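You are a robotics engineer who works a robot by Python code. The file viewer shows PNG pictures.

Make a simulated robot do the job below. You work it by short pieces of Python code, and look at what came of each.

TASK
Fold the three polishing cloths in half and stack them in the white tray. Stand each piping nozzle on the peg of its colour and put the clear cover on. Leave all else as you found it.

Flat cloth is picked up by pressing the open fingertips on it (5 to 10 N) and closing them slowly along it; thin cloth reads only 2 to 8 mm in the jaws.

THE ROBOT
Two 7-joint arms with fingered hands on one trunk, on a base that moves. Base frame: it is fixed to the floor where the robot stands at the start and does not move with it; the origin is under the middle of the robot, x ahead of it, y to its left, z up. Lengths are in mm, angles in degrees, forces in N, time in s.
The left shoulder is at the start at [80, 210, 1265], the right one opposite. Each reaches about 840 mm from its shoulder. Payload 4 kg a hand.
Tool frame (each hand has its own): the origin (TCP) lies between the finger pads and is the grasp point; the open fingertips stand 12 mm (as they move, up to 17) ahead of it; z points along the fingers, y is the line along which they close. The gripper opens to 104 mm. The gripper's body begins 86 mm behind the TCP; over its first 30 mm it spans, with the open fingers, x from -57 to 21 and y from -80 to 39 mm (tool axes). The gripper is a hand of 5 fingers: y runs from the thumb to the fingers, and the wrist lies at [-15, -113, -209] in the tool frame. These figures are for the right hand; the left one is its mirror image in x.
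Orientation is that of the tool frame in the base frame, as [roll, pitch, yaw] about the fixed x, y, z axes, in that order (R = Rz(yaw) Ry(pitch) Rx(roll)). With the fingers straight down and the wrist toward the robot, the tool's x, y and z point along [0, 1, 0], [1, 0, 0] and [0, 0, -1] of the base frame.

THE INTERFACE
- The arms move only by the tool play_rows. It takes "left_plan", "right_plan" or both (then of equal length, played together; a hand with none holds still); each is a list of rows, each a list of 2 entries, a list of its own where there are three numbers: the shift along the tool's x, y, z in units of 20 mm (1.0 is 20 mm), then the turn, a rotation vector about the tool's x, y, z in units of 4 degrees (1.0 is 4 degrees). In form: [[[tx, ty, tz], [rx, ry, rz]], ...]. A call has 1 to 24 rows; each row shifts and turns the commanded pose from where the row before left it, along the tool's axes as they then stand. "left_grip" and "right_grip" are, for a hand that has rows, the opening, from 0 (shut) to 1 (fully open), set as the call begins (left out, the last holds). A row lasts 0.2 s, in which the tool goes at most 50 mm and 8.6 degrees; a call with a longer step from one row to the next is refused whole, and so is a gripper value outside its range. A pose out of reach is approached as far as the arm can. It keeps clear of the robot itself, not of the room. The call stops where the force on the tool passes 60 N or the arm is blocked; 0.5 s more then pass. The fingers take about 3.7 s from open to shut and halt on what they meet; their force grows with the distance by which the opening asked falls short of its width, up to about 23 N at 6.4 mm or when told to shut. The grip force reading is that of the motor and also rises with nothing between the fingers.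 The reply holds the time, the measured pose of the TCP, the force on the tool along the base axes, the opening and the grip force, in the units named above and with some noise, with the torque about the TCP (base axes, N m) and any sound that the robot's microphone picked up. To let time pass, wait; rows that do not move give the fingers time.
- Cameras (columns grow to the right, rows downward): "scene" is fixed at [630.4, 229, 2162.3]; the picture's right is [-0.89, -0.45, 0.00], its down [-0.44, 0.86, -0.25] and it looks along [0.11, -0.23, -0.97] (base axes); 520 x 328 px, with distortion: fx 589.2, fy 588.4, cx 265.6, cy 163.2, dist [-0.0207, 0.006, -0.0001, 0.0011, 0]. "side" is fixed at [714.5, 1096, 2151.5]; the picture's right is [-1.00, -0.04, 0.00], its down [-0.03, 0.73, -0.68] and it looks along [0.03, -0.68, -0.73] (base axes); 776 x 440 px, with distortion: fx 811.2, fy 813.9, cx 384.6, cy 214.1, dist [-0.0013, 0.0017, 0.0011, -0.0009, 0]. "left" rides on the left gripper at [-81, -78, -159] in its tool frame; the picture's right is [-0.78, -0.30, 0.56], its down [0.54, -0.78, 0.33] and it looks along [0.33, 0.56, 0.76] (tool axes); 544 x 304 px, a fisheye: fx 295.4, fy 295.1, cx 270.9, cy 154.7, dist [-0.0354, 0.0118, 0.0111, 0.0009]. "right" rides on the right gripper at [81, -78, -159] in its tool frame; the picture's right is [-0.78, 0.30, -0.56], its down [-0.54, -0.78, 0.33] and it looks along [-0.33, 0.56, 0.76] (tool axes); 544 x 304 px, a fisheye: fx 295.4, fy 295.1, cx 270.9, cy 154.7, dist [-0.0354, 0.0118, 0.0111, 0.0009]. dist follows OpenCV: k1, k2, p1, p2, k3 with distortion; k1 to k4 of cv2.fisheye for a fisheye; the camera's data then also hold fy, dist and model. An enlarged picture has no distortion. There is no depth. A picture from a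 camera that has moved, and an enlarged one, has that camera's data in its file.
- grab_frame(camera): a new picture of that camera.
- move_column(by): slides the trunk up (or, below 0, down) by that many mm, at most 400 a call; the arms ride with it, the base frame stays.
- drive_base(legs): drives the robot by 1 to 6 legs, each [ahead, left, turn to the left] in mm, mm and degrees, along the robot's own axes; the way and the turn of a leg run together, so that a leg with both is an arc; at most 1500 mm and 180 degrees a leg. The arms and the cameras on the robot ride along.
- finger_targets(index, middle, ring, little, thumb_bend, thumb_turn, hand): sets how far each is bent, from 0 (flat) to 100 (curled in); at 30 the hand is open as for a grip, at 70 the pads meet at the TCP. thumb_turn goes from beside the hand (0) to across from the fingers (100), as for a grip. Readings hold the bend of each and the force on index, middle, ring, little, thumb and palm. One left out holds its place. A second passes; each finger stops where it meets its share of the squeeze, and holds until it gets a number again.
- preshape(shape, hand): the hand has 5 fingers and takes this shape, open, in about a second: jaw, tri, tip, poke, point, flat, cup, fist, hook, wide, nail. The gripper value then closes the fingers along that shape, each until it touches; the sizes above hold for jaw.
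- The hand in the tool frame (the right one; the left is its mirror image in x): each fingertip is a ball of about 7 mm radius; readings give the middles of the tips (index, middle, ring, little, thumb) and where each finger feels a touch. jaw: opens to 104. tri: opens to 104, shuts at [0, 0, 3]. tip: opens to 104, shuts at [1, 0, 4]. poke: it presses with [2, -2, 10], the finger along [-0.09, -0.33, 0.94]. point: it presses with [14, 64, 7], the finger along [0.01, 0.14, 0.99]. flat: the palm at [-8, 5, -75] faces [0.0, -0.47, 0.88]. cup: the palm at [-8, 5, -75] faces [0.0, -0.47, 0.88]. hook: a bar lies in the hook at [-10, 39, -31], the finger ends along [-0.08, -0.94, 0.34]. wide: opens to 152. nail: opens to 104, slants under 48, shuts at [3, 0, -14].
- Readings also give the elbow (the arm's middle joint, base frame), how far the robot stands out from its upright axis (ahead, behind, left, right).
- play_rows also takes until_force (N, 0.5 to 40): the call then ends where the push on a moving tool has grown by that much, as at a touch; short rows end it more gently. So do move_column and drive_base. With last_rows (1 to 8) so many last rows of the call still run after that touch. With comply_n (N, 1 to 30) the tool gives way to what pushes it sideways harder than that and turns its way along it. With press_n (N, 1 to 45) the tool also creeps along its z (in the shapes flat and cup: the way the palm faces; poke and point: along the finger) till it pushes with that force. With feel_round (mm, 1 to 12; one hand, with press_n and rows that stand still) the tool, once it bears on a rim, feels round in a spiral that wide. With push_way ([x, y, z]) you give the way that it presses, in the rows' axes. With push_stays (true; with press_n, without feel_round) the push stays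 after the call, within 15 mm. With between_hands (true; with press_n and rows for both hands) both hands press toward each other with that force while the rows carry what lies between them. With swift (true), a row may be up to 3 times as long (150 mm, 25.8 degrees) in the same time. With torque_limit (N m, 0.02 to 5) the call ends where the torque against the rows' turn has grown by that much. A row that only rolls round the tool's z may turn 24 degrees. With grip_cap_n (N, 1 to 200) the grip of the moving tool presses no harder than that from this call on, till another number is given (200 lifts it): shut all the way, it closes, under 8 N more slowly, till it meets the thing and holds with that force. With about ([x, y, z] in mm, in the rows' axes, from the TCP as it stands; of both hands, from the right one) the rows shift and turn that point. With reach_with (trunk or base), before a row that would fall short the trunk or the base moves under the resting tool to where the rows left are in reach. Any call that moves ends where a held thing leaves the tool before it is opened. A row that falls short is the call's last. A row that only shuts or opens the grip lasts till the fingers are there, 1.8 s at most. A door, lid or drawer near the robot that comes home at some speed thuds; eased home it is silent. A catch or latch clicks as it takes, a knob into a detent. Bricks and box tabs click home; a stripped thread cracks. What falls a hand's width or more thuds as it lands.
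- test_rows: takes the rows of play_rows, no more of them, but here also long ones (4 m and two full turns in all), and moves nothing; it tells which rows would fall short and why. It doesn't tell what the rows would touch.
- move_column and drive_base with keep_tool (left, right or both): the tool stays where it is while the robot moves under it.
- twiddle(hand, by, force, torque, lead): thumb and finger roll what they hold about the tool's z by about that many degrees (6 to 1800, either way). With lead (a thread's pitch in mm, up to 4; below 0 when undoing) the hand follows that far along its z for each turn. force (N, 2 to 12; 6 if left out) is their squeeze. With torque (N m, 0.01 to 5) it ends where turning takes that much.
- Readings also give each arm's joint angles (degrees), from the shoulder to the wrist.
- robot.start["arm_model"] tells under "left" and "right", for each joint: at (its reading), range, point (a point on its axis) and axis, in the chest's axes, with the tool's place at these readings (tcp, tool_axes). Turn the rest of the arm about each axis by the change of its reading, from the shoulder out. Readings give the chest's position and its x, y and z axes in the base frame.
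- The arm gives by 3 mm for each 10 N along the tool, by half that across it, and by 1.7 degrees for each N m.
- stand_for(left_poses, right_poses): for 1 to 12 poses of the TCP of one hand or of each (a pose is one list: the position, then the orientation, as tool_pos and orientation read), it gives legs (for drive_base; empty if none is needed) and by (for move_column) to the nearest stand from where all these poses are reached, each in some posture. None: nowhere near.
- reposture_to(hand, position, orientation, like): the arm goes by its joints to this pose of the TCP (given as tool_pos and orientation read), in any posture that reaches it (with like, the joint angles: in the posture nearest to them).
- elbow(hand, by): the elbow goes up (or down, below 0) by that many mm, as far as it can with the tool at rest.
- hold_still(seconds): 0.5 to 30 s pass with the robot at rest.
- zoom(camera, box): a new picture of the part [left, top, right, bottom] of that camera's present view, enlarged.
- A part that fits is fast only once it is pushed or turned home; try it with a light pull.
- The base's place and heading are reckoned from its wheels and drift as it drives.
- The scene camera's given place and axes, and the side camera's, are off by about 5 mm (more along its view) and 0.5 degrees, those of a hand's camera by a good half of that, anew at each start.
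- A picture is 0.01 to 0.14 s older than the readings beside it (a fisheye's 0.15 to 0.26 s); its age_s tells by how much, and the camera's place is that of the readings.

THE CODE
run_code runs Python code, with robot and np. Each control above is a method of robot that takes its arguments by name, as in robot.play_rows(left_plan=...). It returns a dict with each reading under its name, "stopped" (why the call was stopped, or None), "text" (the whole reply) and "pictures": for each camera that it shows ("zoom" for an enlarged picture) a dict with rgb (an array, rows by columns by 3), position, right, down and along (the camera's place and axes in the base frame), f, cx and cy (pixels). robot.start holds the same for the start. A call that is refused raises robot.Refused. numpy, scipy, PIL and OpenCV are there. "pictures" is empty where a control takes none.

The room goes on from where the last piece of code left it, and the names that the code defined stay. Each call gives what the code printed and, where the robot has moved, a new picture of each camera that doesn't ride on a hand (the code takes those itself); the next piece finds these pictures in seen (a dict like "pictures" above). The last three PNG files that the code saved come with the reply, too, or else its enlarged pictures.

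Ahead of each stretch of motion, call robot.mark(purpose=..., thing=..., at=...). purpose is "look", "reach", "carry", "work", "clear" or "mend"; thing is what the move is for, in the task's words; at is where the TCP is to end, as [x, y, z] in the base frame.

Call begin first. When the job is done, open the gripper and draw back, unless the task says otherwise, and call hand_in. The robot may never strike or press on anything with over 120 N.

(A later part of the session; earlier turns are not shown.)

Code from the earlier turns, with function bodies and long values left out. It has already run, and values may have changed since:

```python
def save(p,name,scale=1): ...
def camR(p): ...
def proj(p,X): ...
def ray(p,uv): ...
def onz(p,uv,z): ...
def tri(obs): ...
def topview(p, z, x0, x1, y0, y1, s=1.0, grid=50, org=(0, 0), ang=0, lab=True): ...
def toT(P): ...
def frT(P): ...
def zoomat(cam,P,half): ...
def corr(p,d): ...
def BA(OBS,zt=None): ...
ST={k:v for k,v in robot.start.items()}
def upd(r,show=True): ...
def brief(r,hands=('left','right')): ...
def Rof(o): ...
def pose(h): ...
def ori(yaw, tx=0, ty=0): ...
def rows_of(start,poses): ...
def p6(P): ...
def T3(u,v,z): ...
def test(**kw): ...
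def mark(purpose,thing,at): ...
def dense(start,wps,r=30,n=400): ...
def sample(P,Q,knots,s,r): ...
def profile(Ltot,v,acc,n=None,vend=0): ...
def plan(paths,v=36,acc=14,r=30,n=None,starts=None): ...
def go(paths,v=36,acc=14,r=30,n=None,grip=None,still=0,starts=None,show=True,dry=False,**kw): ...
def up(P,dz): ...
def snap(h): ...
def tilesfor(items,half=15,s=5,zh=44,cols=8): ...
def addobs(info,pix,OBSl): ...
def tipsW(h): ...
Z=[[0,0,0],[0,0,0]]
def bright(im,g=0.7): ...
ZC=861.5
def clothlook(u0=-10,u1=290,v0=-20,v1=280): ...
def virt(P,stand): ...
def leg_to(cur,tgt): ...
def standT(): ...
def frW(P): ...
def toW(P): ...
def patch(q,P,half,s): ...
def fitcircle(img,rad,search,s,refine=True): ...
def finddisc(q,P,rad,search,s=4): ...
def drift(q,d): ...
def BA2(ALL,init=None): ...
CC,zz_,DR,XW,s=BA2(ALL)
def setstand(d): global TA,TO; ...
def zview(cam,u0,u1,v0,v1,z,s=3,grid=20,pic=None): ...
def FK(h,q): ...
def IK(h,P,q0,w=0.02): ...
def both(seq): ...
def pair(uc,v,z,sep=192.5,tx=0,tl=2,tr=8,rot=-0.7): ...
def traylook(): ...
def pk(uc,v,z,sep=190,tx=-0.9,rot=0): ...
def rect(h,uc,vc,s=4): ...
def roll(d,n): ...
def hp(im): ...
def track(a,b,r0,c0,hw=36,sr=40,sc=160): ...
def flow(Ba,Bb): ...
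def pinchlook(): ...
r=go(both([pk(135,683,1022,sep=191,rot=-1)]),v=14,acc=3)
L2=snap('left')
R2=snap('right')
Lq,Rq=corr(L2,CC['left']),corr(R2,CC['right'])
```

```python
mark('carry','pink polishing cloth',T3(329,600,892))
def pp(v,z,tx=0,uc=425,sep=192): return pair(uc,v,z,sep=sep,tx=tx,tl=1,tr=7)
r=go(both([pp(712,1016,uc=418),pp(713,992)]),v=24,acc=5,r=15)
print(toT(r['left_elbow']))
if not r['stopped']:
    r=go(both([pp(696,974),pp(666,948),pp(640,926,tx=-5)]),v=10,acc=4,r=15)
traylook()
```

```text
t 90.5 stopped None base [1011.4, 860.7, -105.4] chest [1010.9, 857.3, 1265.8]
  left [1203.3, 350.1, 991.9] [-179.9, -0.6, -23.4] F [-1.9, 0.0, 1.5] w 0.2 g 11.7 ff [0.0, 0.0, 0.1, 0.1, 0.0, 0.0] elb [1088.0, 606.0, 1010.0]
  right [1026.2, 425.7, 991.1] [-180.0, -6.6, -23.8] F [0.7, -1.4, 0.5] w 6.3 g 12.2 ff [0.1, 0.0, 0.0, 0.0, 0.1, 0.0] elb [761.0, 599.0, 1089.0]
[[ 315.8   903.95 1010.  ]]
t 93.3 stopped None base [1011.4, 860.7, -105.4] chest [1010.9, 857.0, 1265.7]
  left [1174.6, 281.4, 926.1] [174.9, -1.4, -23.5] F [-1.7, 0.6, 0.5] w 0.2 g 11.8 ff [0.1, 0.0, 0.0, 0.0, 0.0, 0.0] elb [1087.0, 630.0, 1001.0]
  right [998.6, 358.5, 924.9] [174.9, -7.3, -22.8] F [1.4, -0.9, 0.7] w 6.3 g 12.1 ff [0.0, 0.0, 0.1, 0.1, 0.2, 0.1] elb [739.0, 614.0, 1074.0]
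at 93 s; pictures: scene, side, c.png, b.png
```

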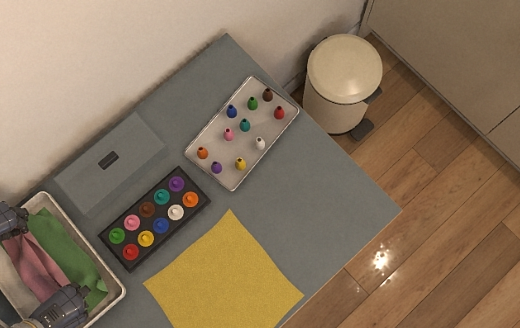

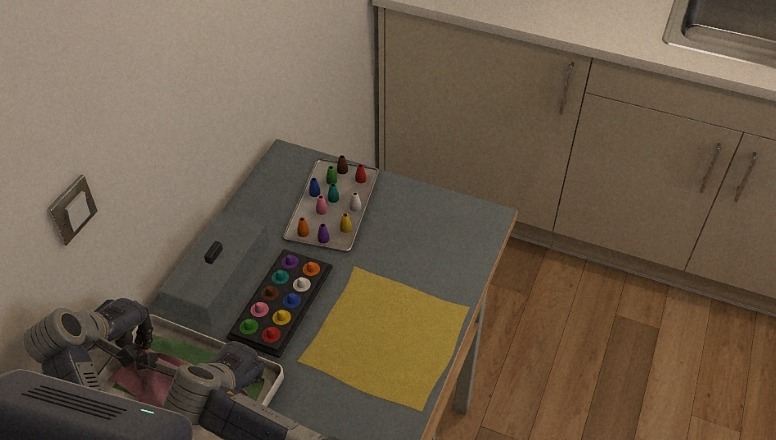

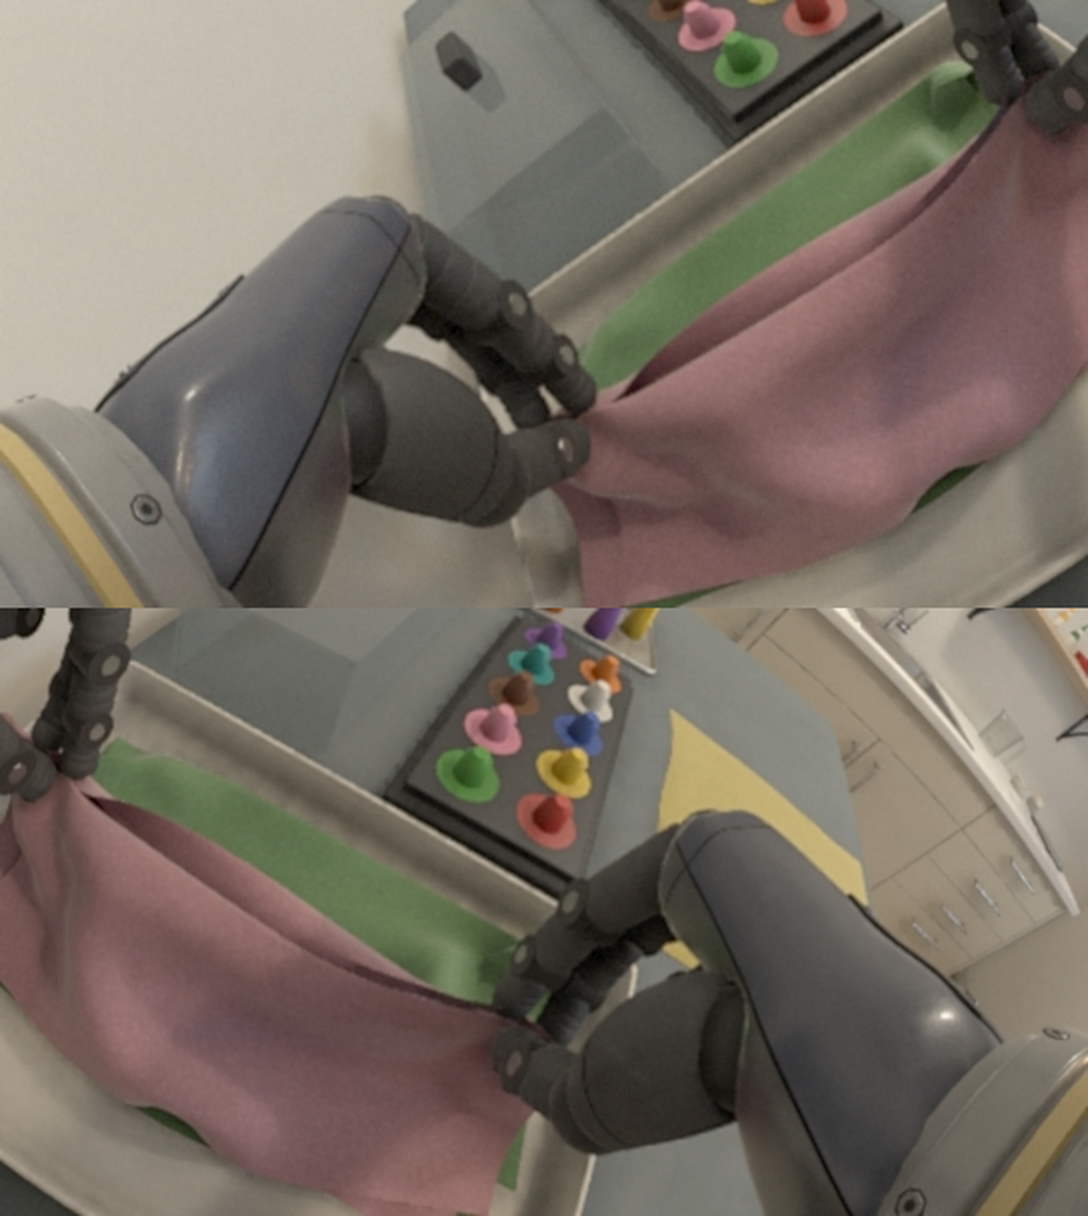

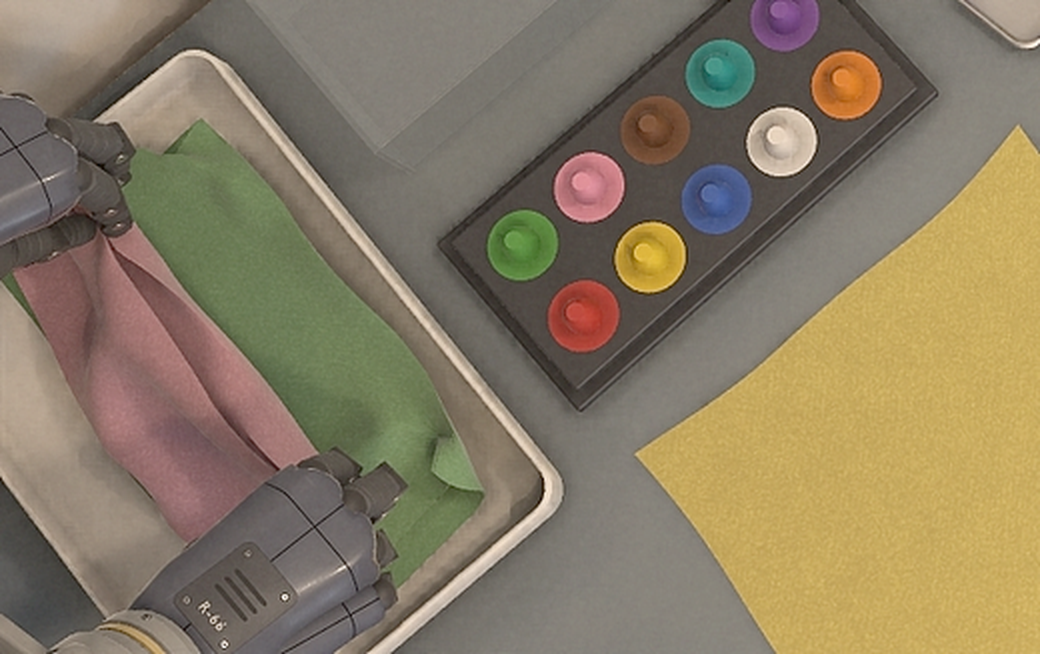

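```python
r=go(both([pp(616,905,tx=-9),pp(603,892,tx=-12)]),v=9,acc=4,r=10)
traylook()
save(np.hstack([zview(c,260,600,540,780,870,2,20) for c in('scene','left','right')]),'a.png')
```

```text
t 95.4 stopped None base [1011.4, 860.7, -105.4] chest [1010.8, 857.0, 1265.4]
  left [1160.2, 248.5, 891.8] [168.2, -1.0, -23.4] F [-0.9, -0.4, 1.6] w 0.0 g 11.4 ff [0.0, 0.0, 0.1, 0.0, 0.0, 0.1] elb [1092.0, 641.0, 994.0]
  right [984.1, 325.0, 892.3] [168.1, -6.9, -22.4] F [1.8, 0.6, 1.7] w 6.3 g 12.0 ff [0.0, 0.0, 0.0, 0.1, 0.0, 0.0] elb [739.0, 617.0, 1071.0]
at 95 s; pictures: scene, side, c.png, b.png, a.png
```

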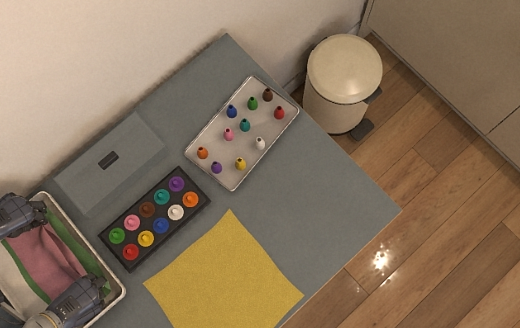

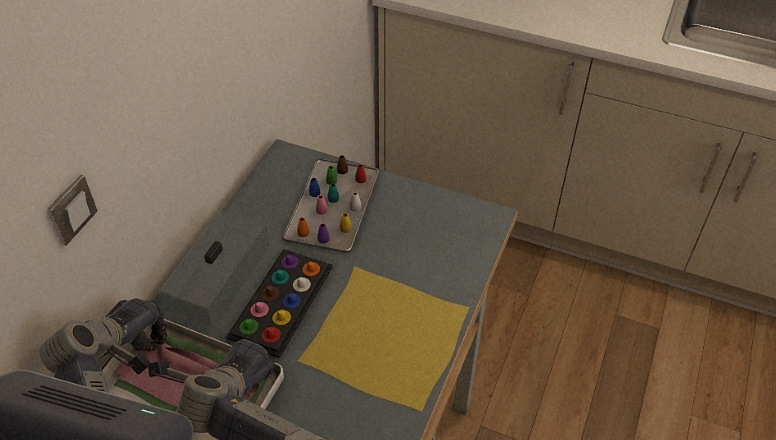

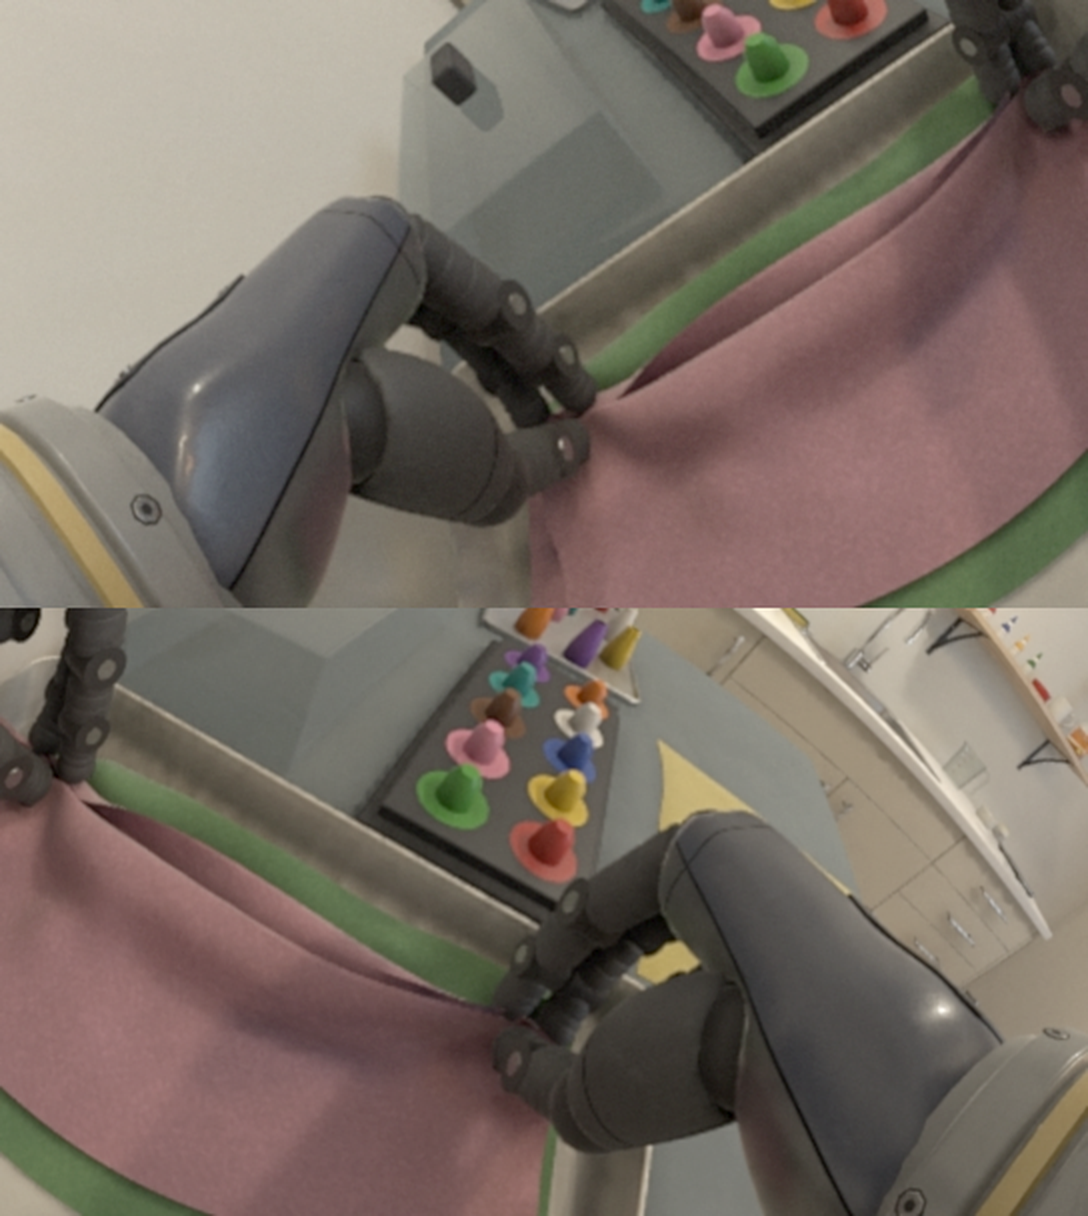

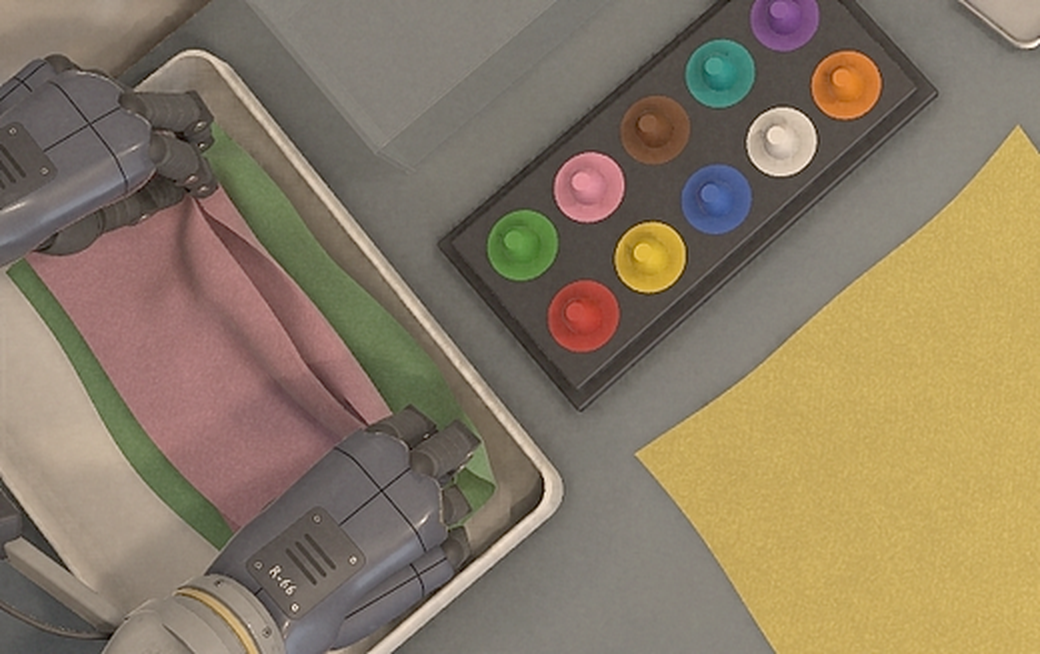

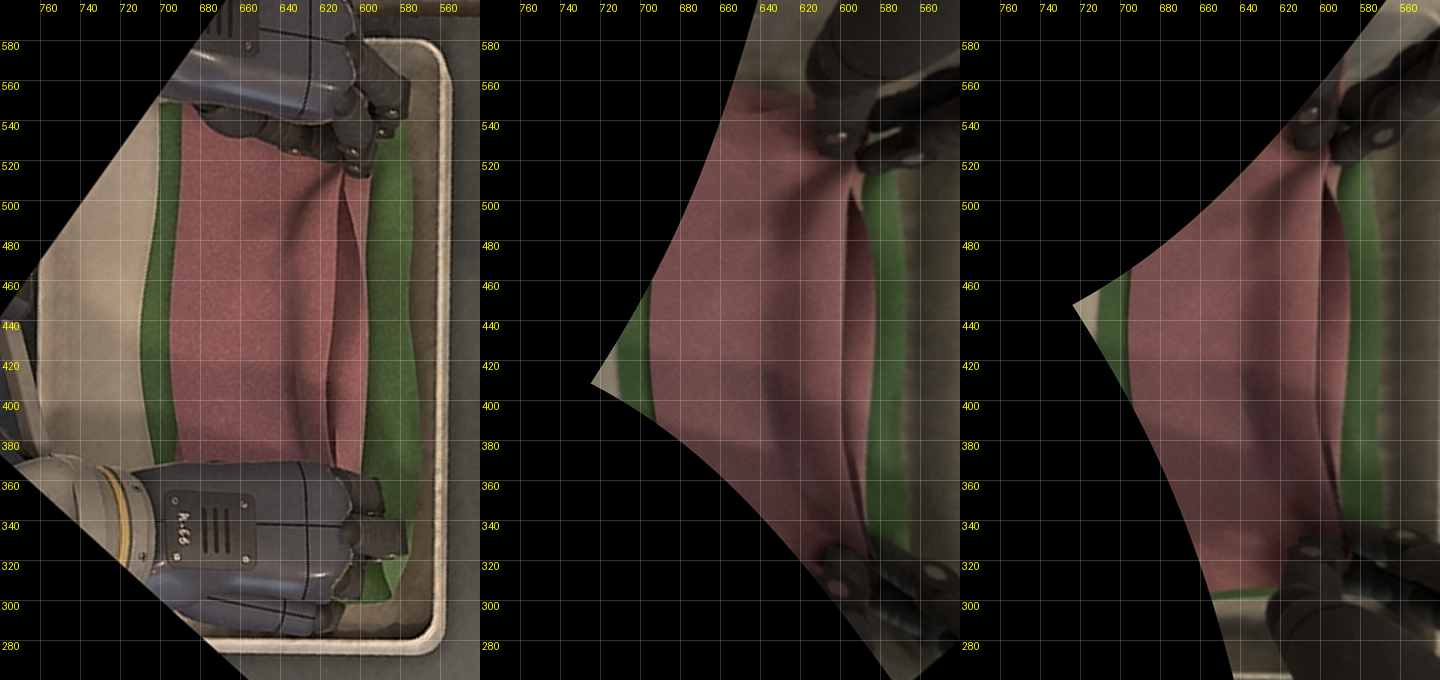

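```python
mark('clear','pink polishing cloth',T3(329,596,898))
r=go(both([pp(596,898,tx=-3)]),v=8,acc=5,n=4,grip=0.22,still=2)
traylook()
save(np.hstack([zview(c,260,600,540,780,872,2,20) for c in('scene','left','right')]),'a.png')
```

```text
t 97.6 stopped None base [1011.4, 860.7, -105.4] chest [1010.8, 856.8, 1265.4]
  left [1157.0, 241.2, 897.8] [176.8, -1.0, -23.4] F [-0.8, 0.3, 1.2] w 24.4 g 0.1 ff [0.0, 0.0, 0.0, 0.0, 0.1, 0.1] elb [1081.0, 607.0, 1012.0]
  right [980.6, 317.8, 898.5] [176.8, -6.9, -23.0] F [0.6, -0.4, 0.0] w 22.1 g 0.1 ff [0.0, 0.0, 0.0, 0.0, 0.0, 0.1] elb [738.0, 609.0, 1080.0]
at 98 s; pictures: scene, side, c.png, b.png, a.png
```

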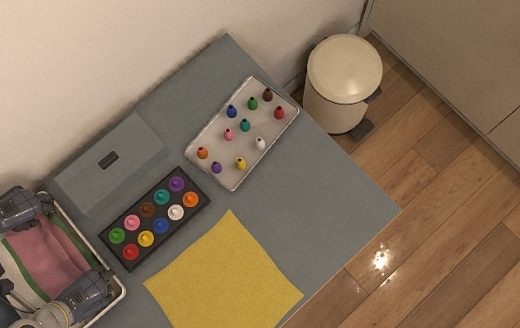

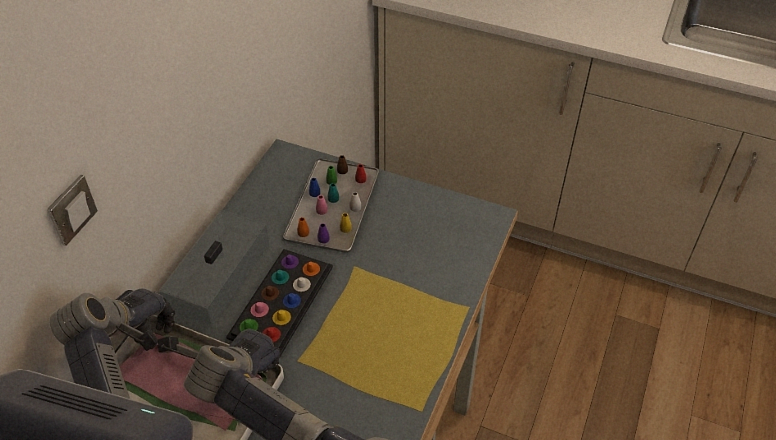

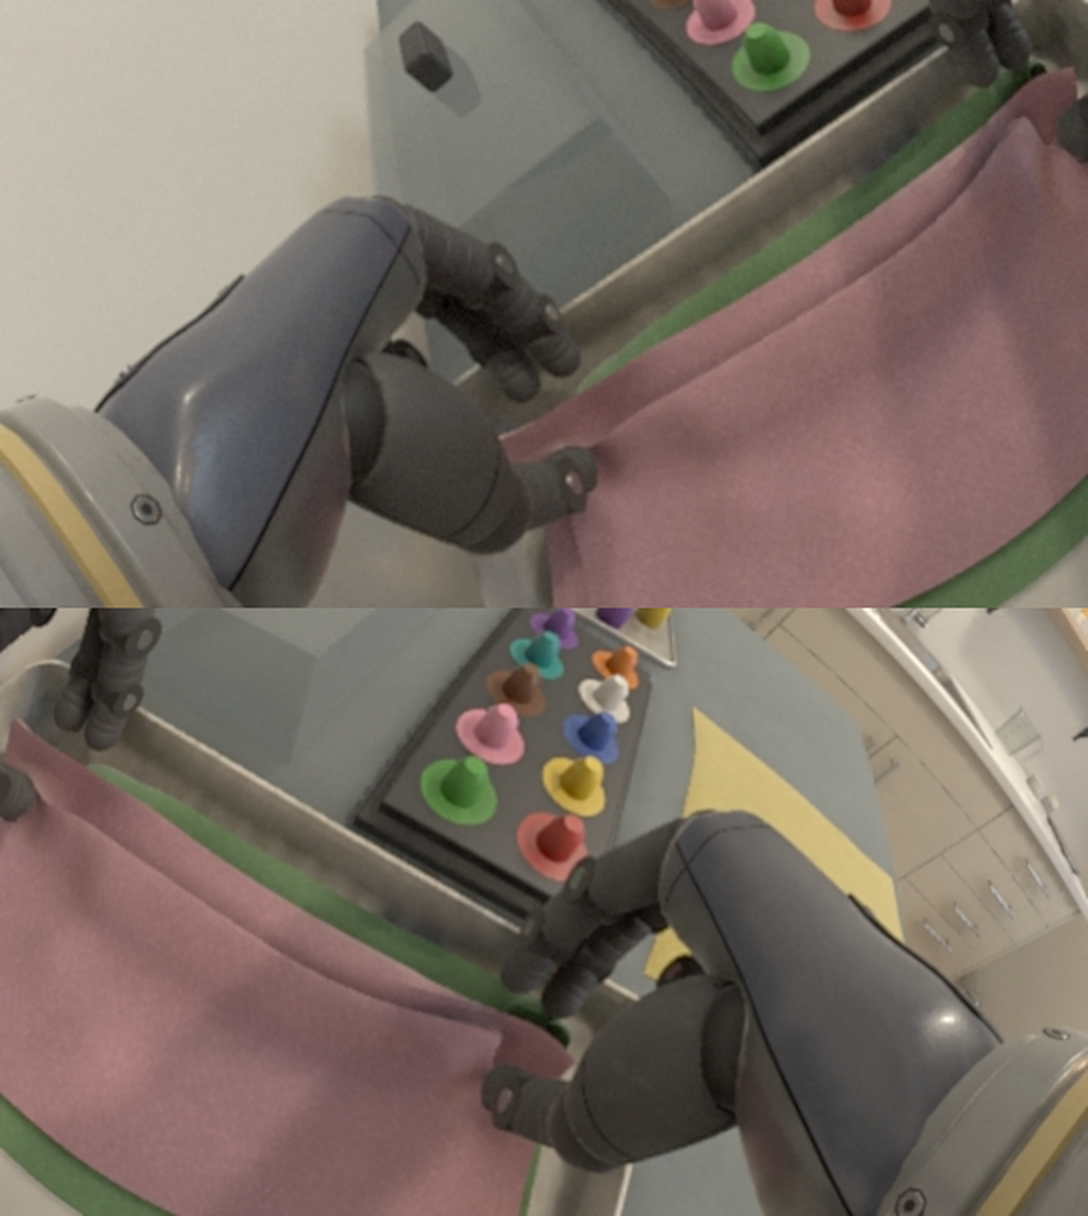

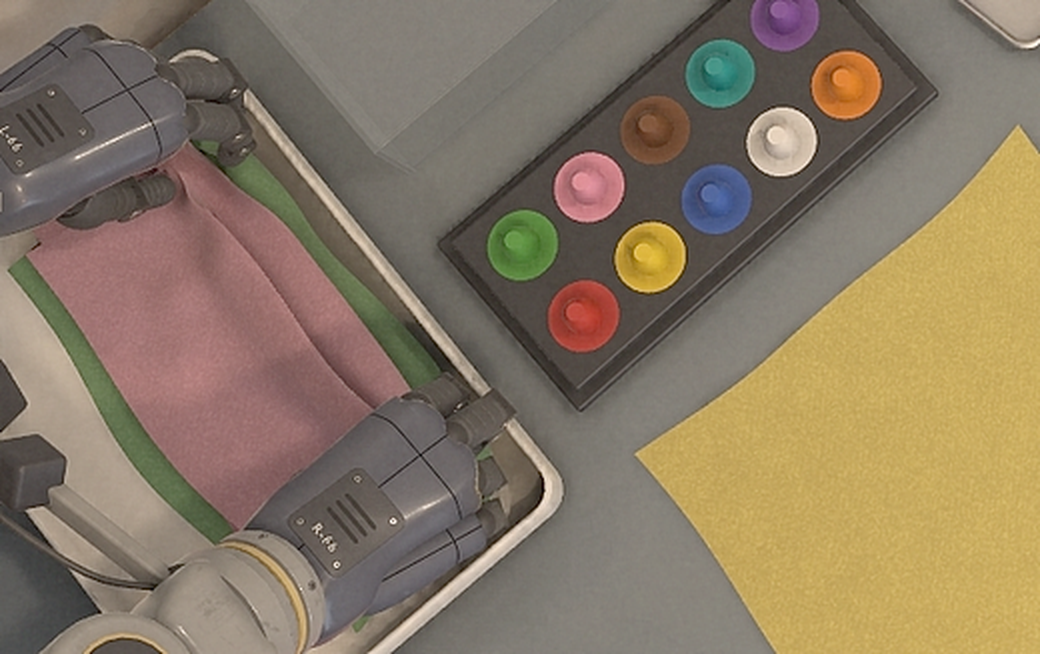

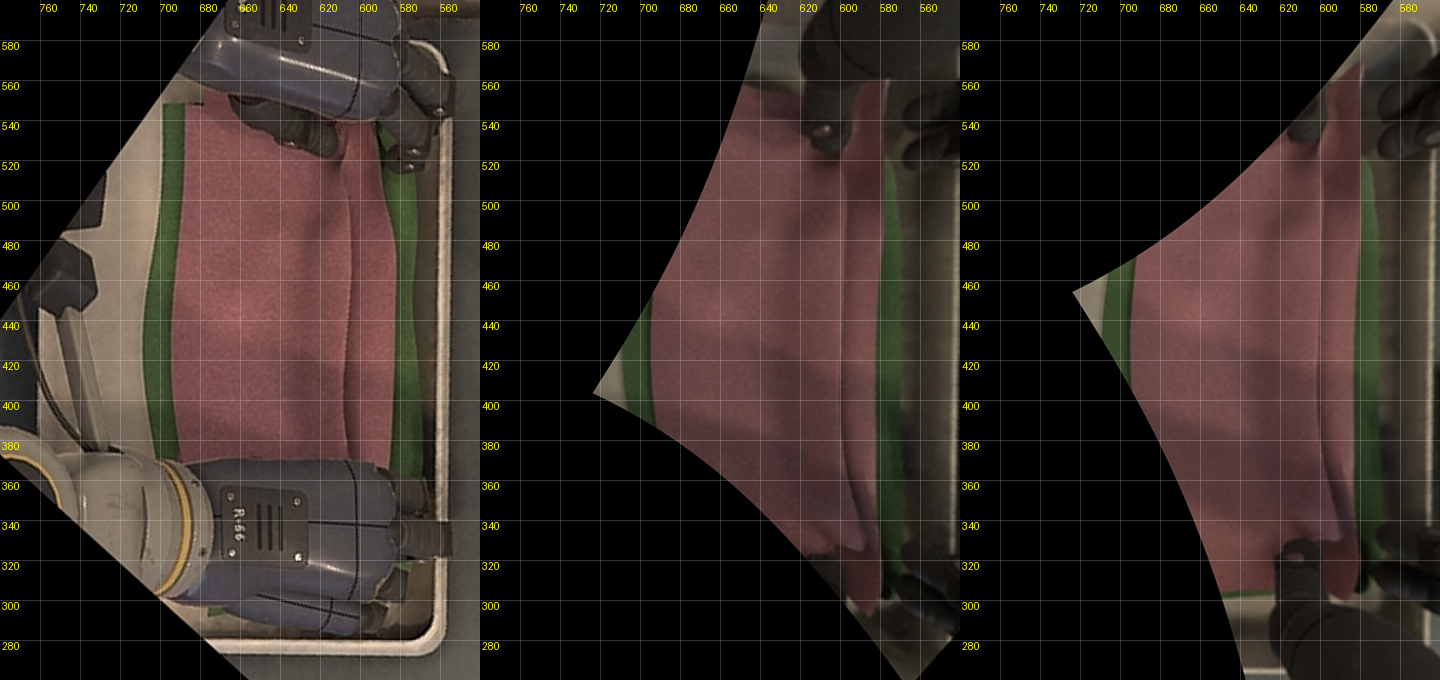

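```python
mark('reach','yellow polishing cloth',T3(40,411,873))
seq=[pp(604,955,tx=-2,uc=415),pk(135,408,925,rot=-2.2)]
go(both(seq+[pk(135,408,872,rot=-2.2)]),dry=True)
r=go(both([seq[0],pk(230,500,960,rot=-1.5),seq[1]]),v=34,acc=10,grip=0.45,r=35)
save(np.hstack([zview(c,-10,290,255,555,ZC,2.5,20) for c in('left','right')]),'a.png')
save(np.hstack([zview(c,260,600,540,780,872,2.5,20) for c in('scene','side')]),'b.png')
```

```text
16 rows; every row is in reach
t 101.8 stopped None base [1011.4, 860.7, -105.4] chest [1008.6, 856.4, 1266.0]
  left [814.7, 178.0, 925.3] [179.1, 3.0, -24.9] F [-1.1, -0.3, 0.7] w 46.8 g 0.1 ff [0.0, 0.0, 0.1, 0.1, 0.0, 0.0] elb [993.0, 558.0, 1114.0]
  right [643.0, 259.7, 925.0] [179.1, -4.1, -25.0] F [-0.2, -0.5, 0.2] w 44.1 g 0.1 ff [0.0, 0.0, 0.0, 0.0, 0.0, 0.1] elb [600.0, 673.0, 1102.0]
at 102 s; pictures: scene, side, a.png, b.png
```

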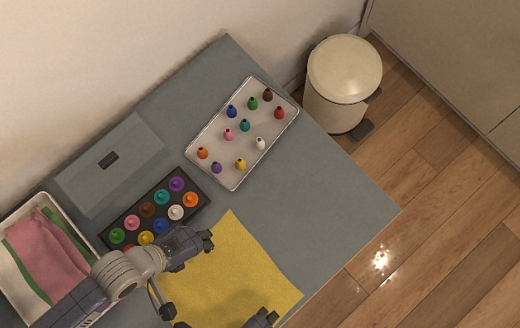

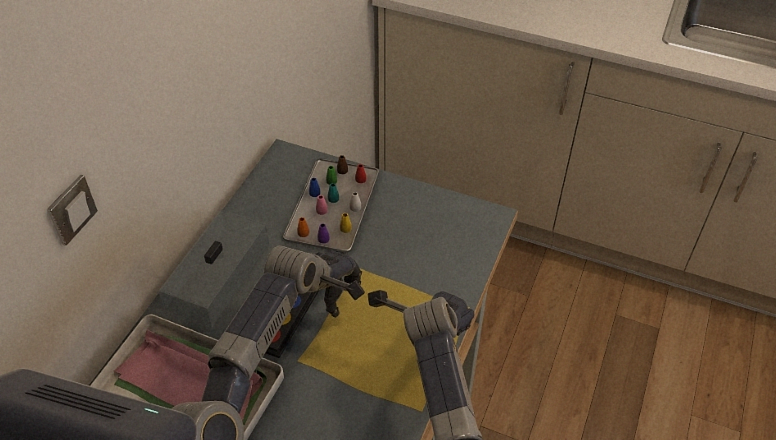

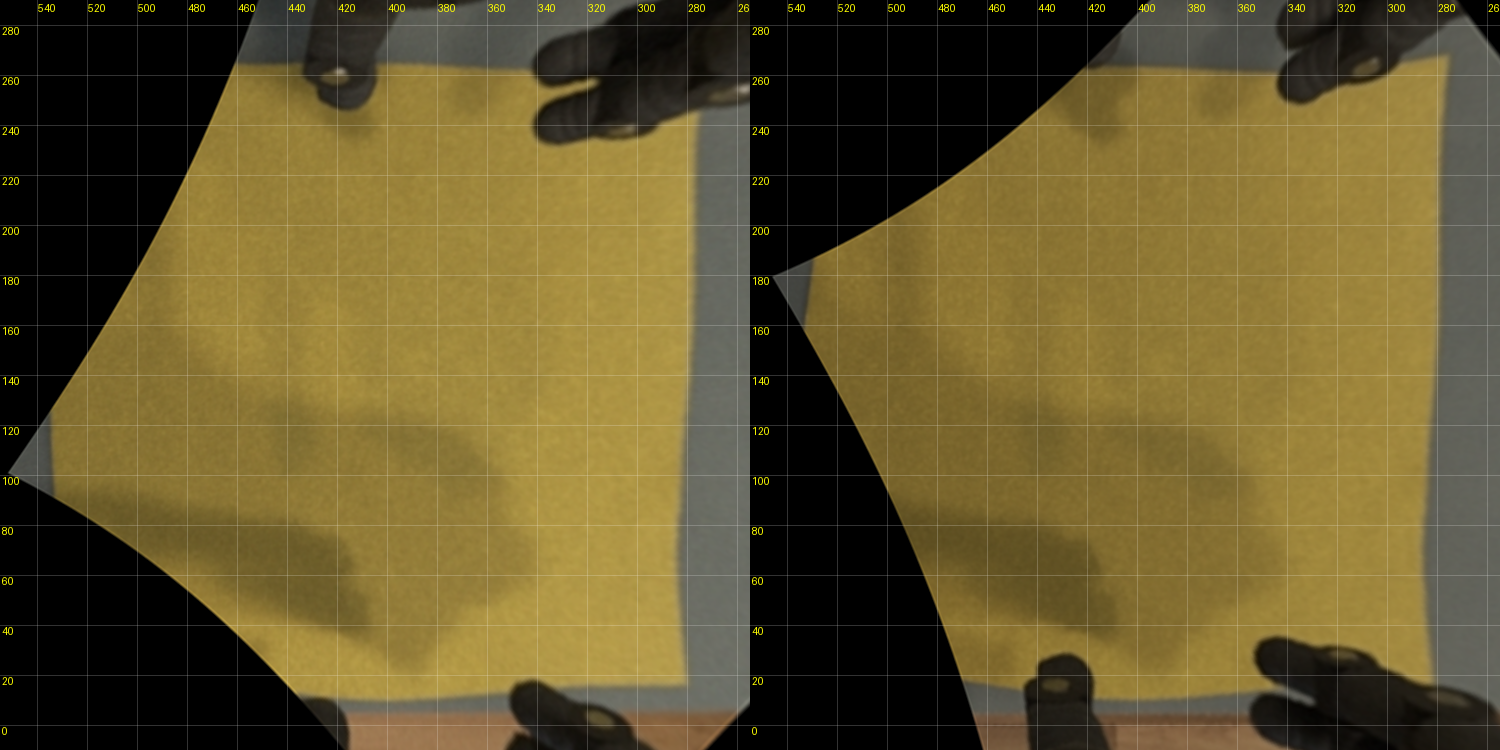

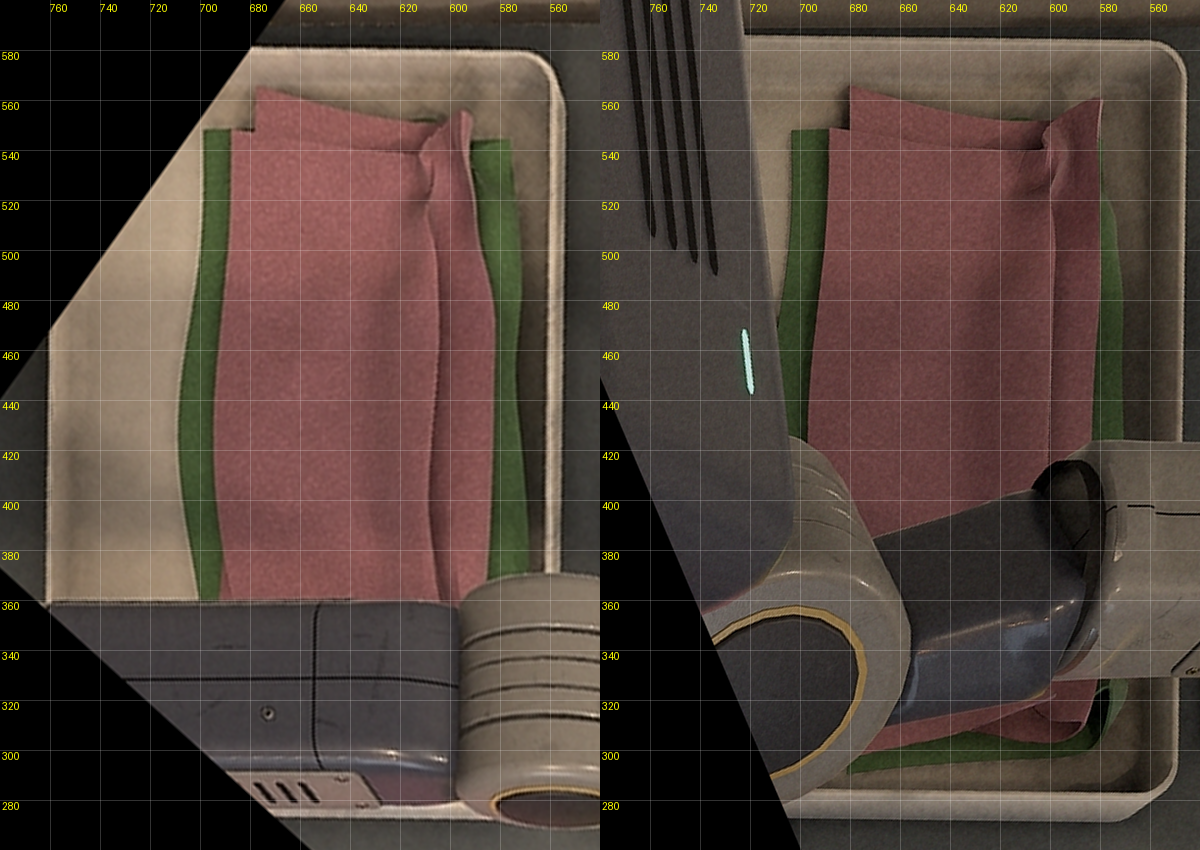

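```python
r=go(both([pk(137,407,ZC+13.5,rot=-2.2,tx=-0.7)]),v=22,acc=9); t0=(r['left_ft_torque'],r['right_ft_torque'])
r=upd(robot.play_rows(left_plan=[Z]*5,right_plan=[Z]*5,press_n=9))
def tq():
    for h,t in zip(('left','right'),t0):
        dt=pose(h)[1].inv().apply(np.array(ST[h+'_ft_torque'])-t); print(h,toT(pose(h)[0]),'torque in tool axes',dt,ST[h+'_fingertips'])
tq()
B0={'left':rect('left',200,407),'right':rect('right',70,407)}; save(np.vstack([B0['left'],B0['right']]),'b.png')
```

```text
t 103.2 stopped None base [1011.4, 860.7, -105.4] chest [1008.6, 856.4, 1266.6]
  left [816.6, 177.1, 875.0] [179.1, 3.0, -24.9] F [0.3, -0.2, 1.4] w 46.8 g 0.0 ff [0.1, 0.1, 0.1, 0.0, 0.0, 0.0] elb [1006.0, 552.0, 1105.0]
  right [644.7, 257.2, 874.7] [179.1, -4.1, -25.0] F [0.1, 0.0, 0.1] w 44.1 g 0.0 ff [0.1, 0.1, 0.0, 0.1, 0.0, 0.0] elb [612.0, 674.0, 1089.0]
t 104.7 stopped None base [1011.4, 860.8, -105.4] chest [1009.6, 858.8, 1266.7]
  left [816.2, 176.8, 872.9] [179.2, 3.0, -24.8] F [0.4, -0.5, 8.3] w 47.0 g 0.0 ff [0.1, 0.0, 0.1, 0.0, 0.1, 0.0] elb [1007.9, 548.0, 1107.9]
  right [644.6, 256.9, 871.7] [179.0, -3.8, -24.9] F [-0.9, 0.2, 8.9] w 47.9 g 0.1 ff [0.0, 0.0, 0.0, 0.0, 0.0, 0.0] elb [614.0, 672.0, 1088.0]
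left [[231.94 402.89 872.9 ]] torque in tool axes [ 0.27 -0.    0.06] [[-9.2, 30.8, 4.1], [8.6, 31.0, 3.2], [25.4, -6.7, -54.6], [35.8, -8.1, -62.2], [-0.4, -31.8, 2.8]]
right [[ 42.7  410.09 871.7 ]] torque in tool axes [ 0.16  0.02 -0.19] [[8.6, 29.7, 3.3], [-8.7, 30.7, 2.4], [-24.0, -7.4, -55.9], [-36.8, -7.7, -62.3], [-0.3, -32.2, 2.2]]
at 105 s; pictures: scene, side, b.png
```

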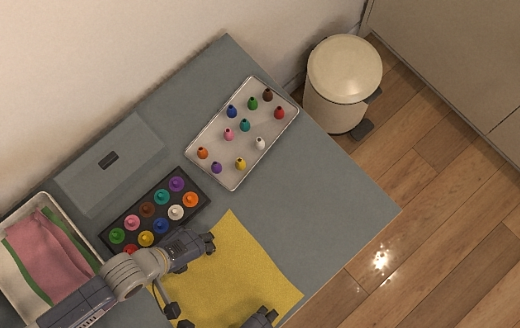

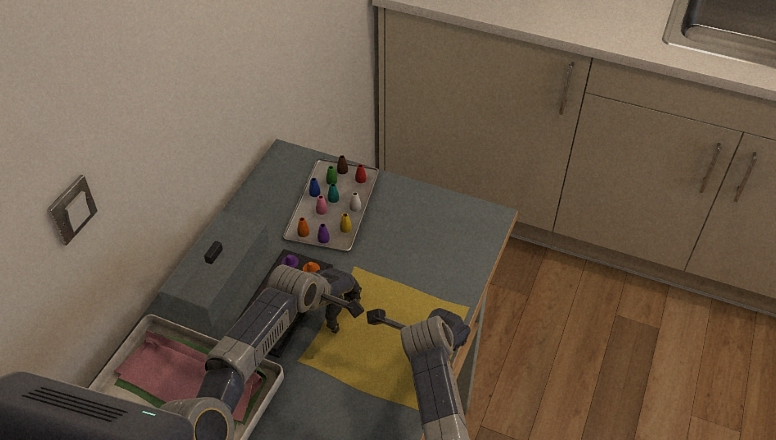

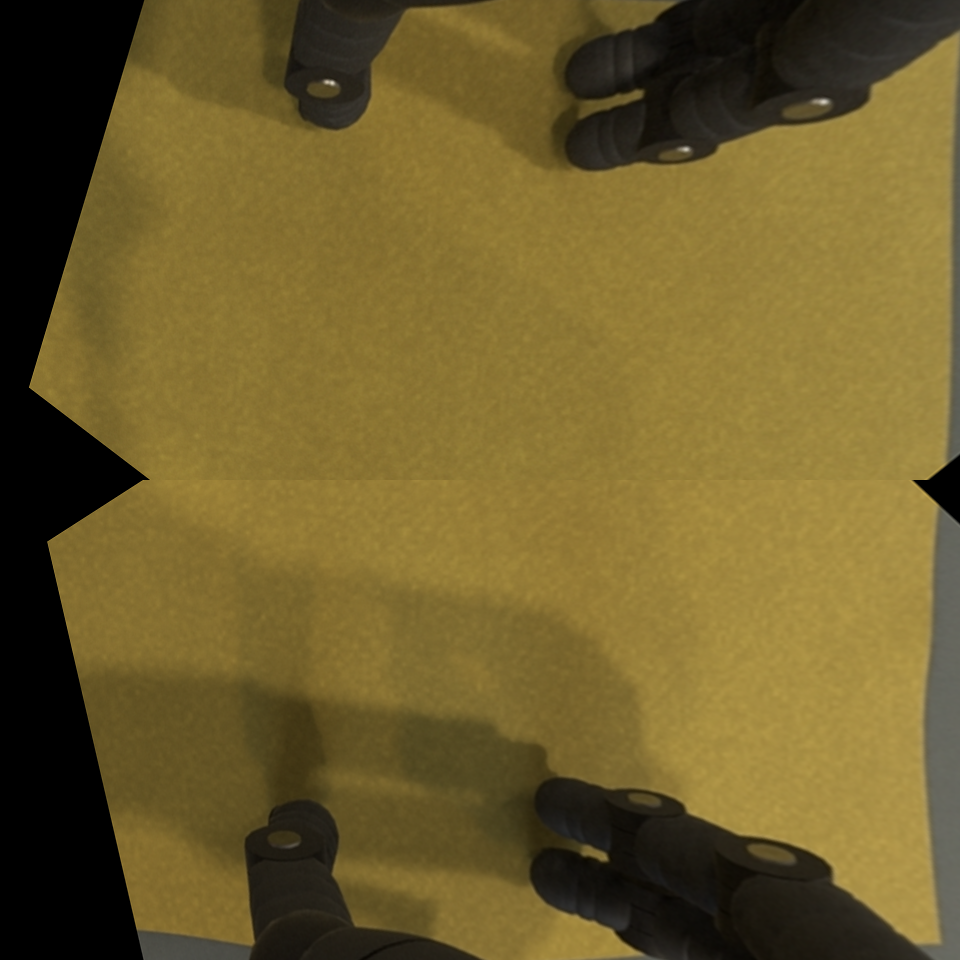

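```python
mark('work','yellow polishing cloth',pose('right')[0])
r=upd(robot.play_rows(left_plan=roll(0.4,4),right_plan=roll(0.15,4),left_grip=0.27,right_grip=0.27,press_n=9)); tq()
B1={'left':rect('left',200,407),'right':rect('right',70,407)}; flow(B0,B1)
save(np.hstack([zview(h,-10,290,255,555,ZC,2.5,20) for h in('left','right')]),'a.png'); pinchlook()
```

```text
t 106.2 stopped None base [1011.3, 860.6, -105.4] chest [1008.5, 856.4, 1266.6]
  left [814.5, 175.4, 870.3] [179.6, 3.1, -25.3] F [-2.8, -1.0, 6.3] w 21.6 g 3.7 ff [0.0, 0.1, 0.0, 0.1, 0.0, 0.1] elb [1008.0, 546.0, 1109.0]
  right [643.8, 254.5, 870.3] [179.3, -3.9, -25.0] F [1.2, -2.4, 5.7] w 30.0 g 12.0 ff [0.1, 0.0, 0.0, 0.0, 0.0, 0.1] elb [614.0, 671.0, 1089.0]
left [[230.91 400.94 870.3 ]] torque in tool axes [-0.    0.25  0.01] [[-8.1, 11.6, 2.5], [7.7, 15.1, 2.3], [24.9, -6.4, -61.3], [36.5, -6.6, -66.5], [-1.2, -10.6, 0.1]]
right [[ 42.89 407.57 870.3 ]] torque in tool axes [-0.17 -0.05  0.03] [[8.1, 11.9, 1.7], [-9.2, 23.3, 1.8], [-24.1, -7.8, -60.3], [-35.7, -7.9, -66.3], [0.8, -9.5, -1.0]]
left (du,dv,q) near..far [(np.float64(-2.25), np.float64(-23.0), 0.84), (np.float64(-2.0), np.float64(-22.5), 0.64), (np.float64(-5.25), np.float64(-17.25), 0.23), (np.float64(4.0), np.float64(13.75), 0.51)]
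right (du,dv,q) near..far [(np.float64(-2.25), np.float64(-23.25), 0.75), (np.float64(-2.0), np.float64(-22.75), 0.45), (np.float64(3.0), np.float64(5.5), 0.58), (np.float64(4.25), np.float64(5.75), 0.81)]
at 106 s; pictures: scene, side, a.png, b.png
```

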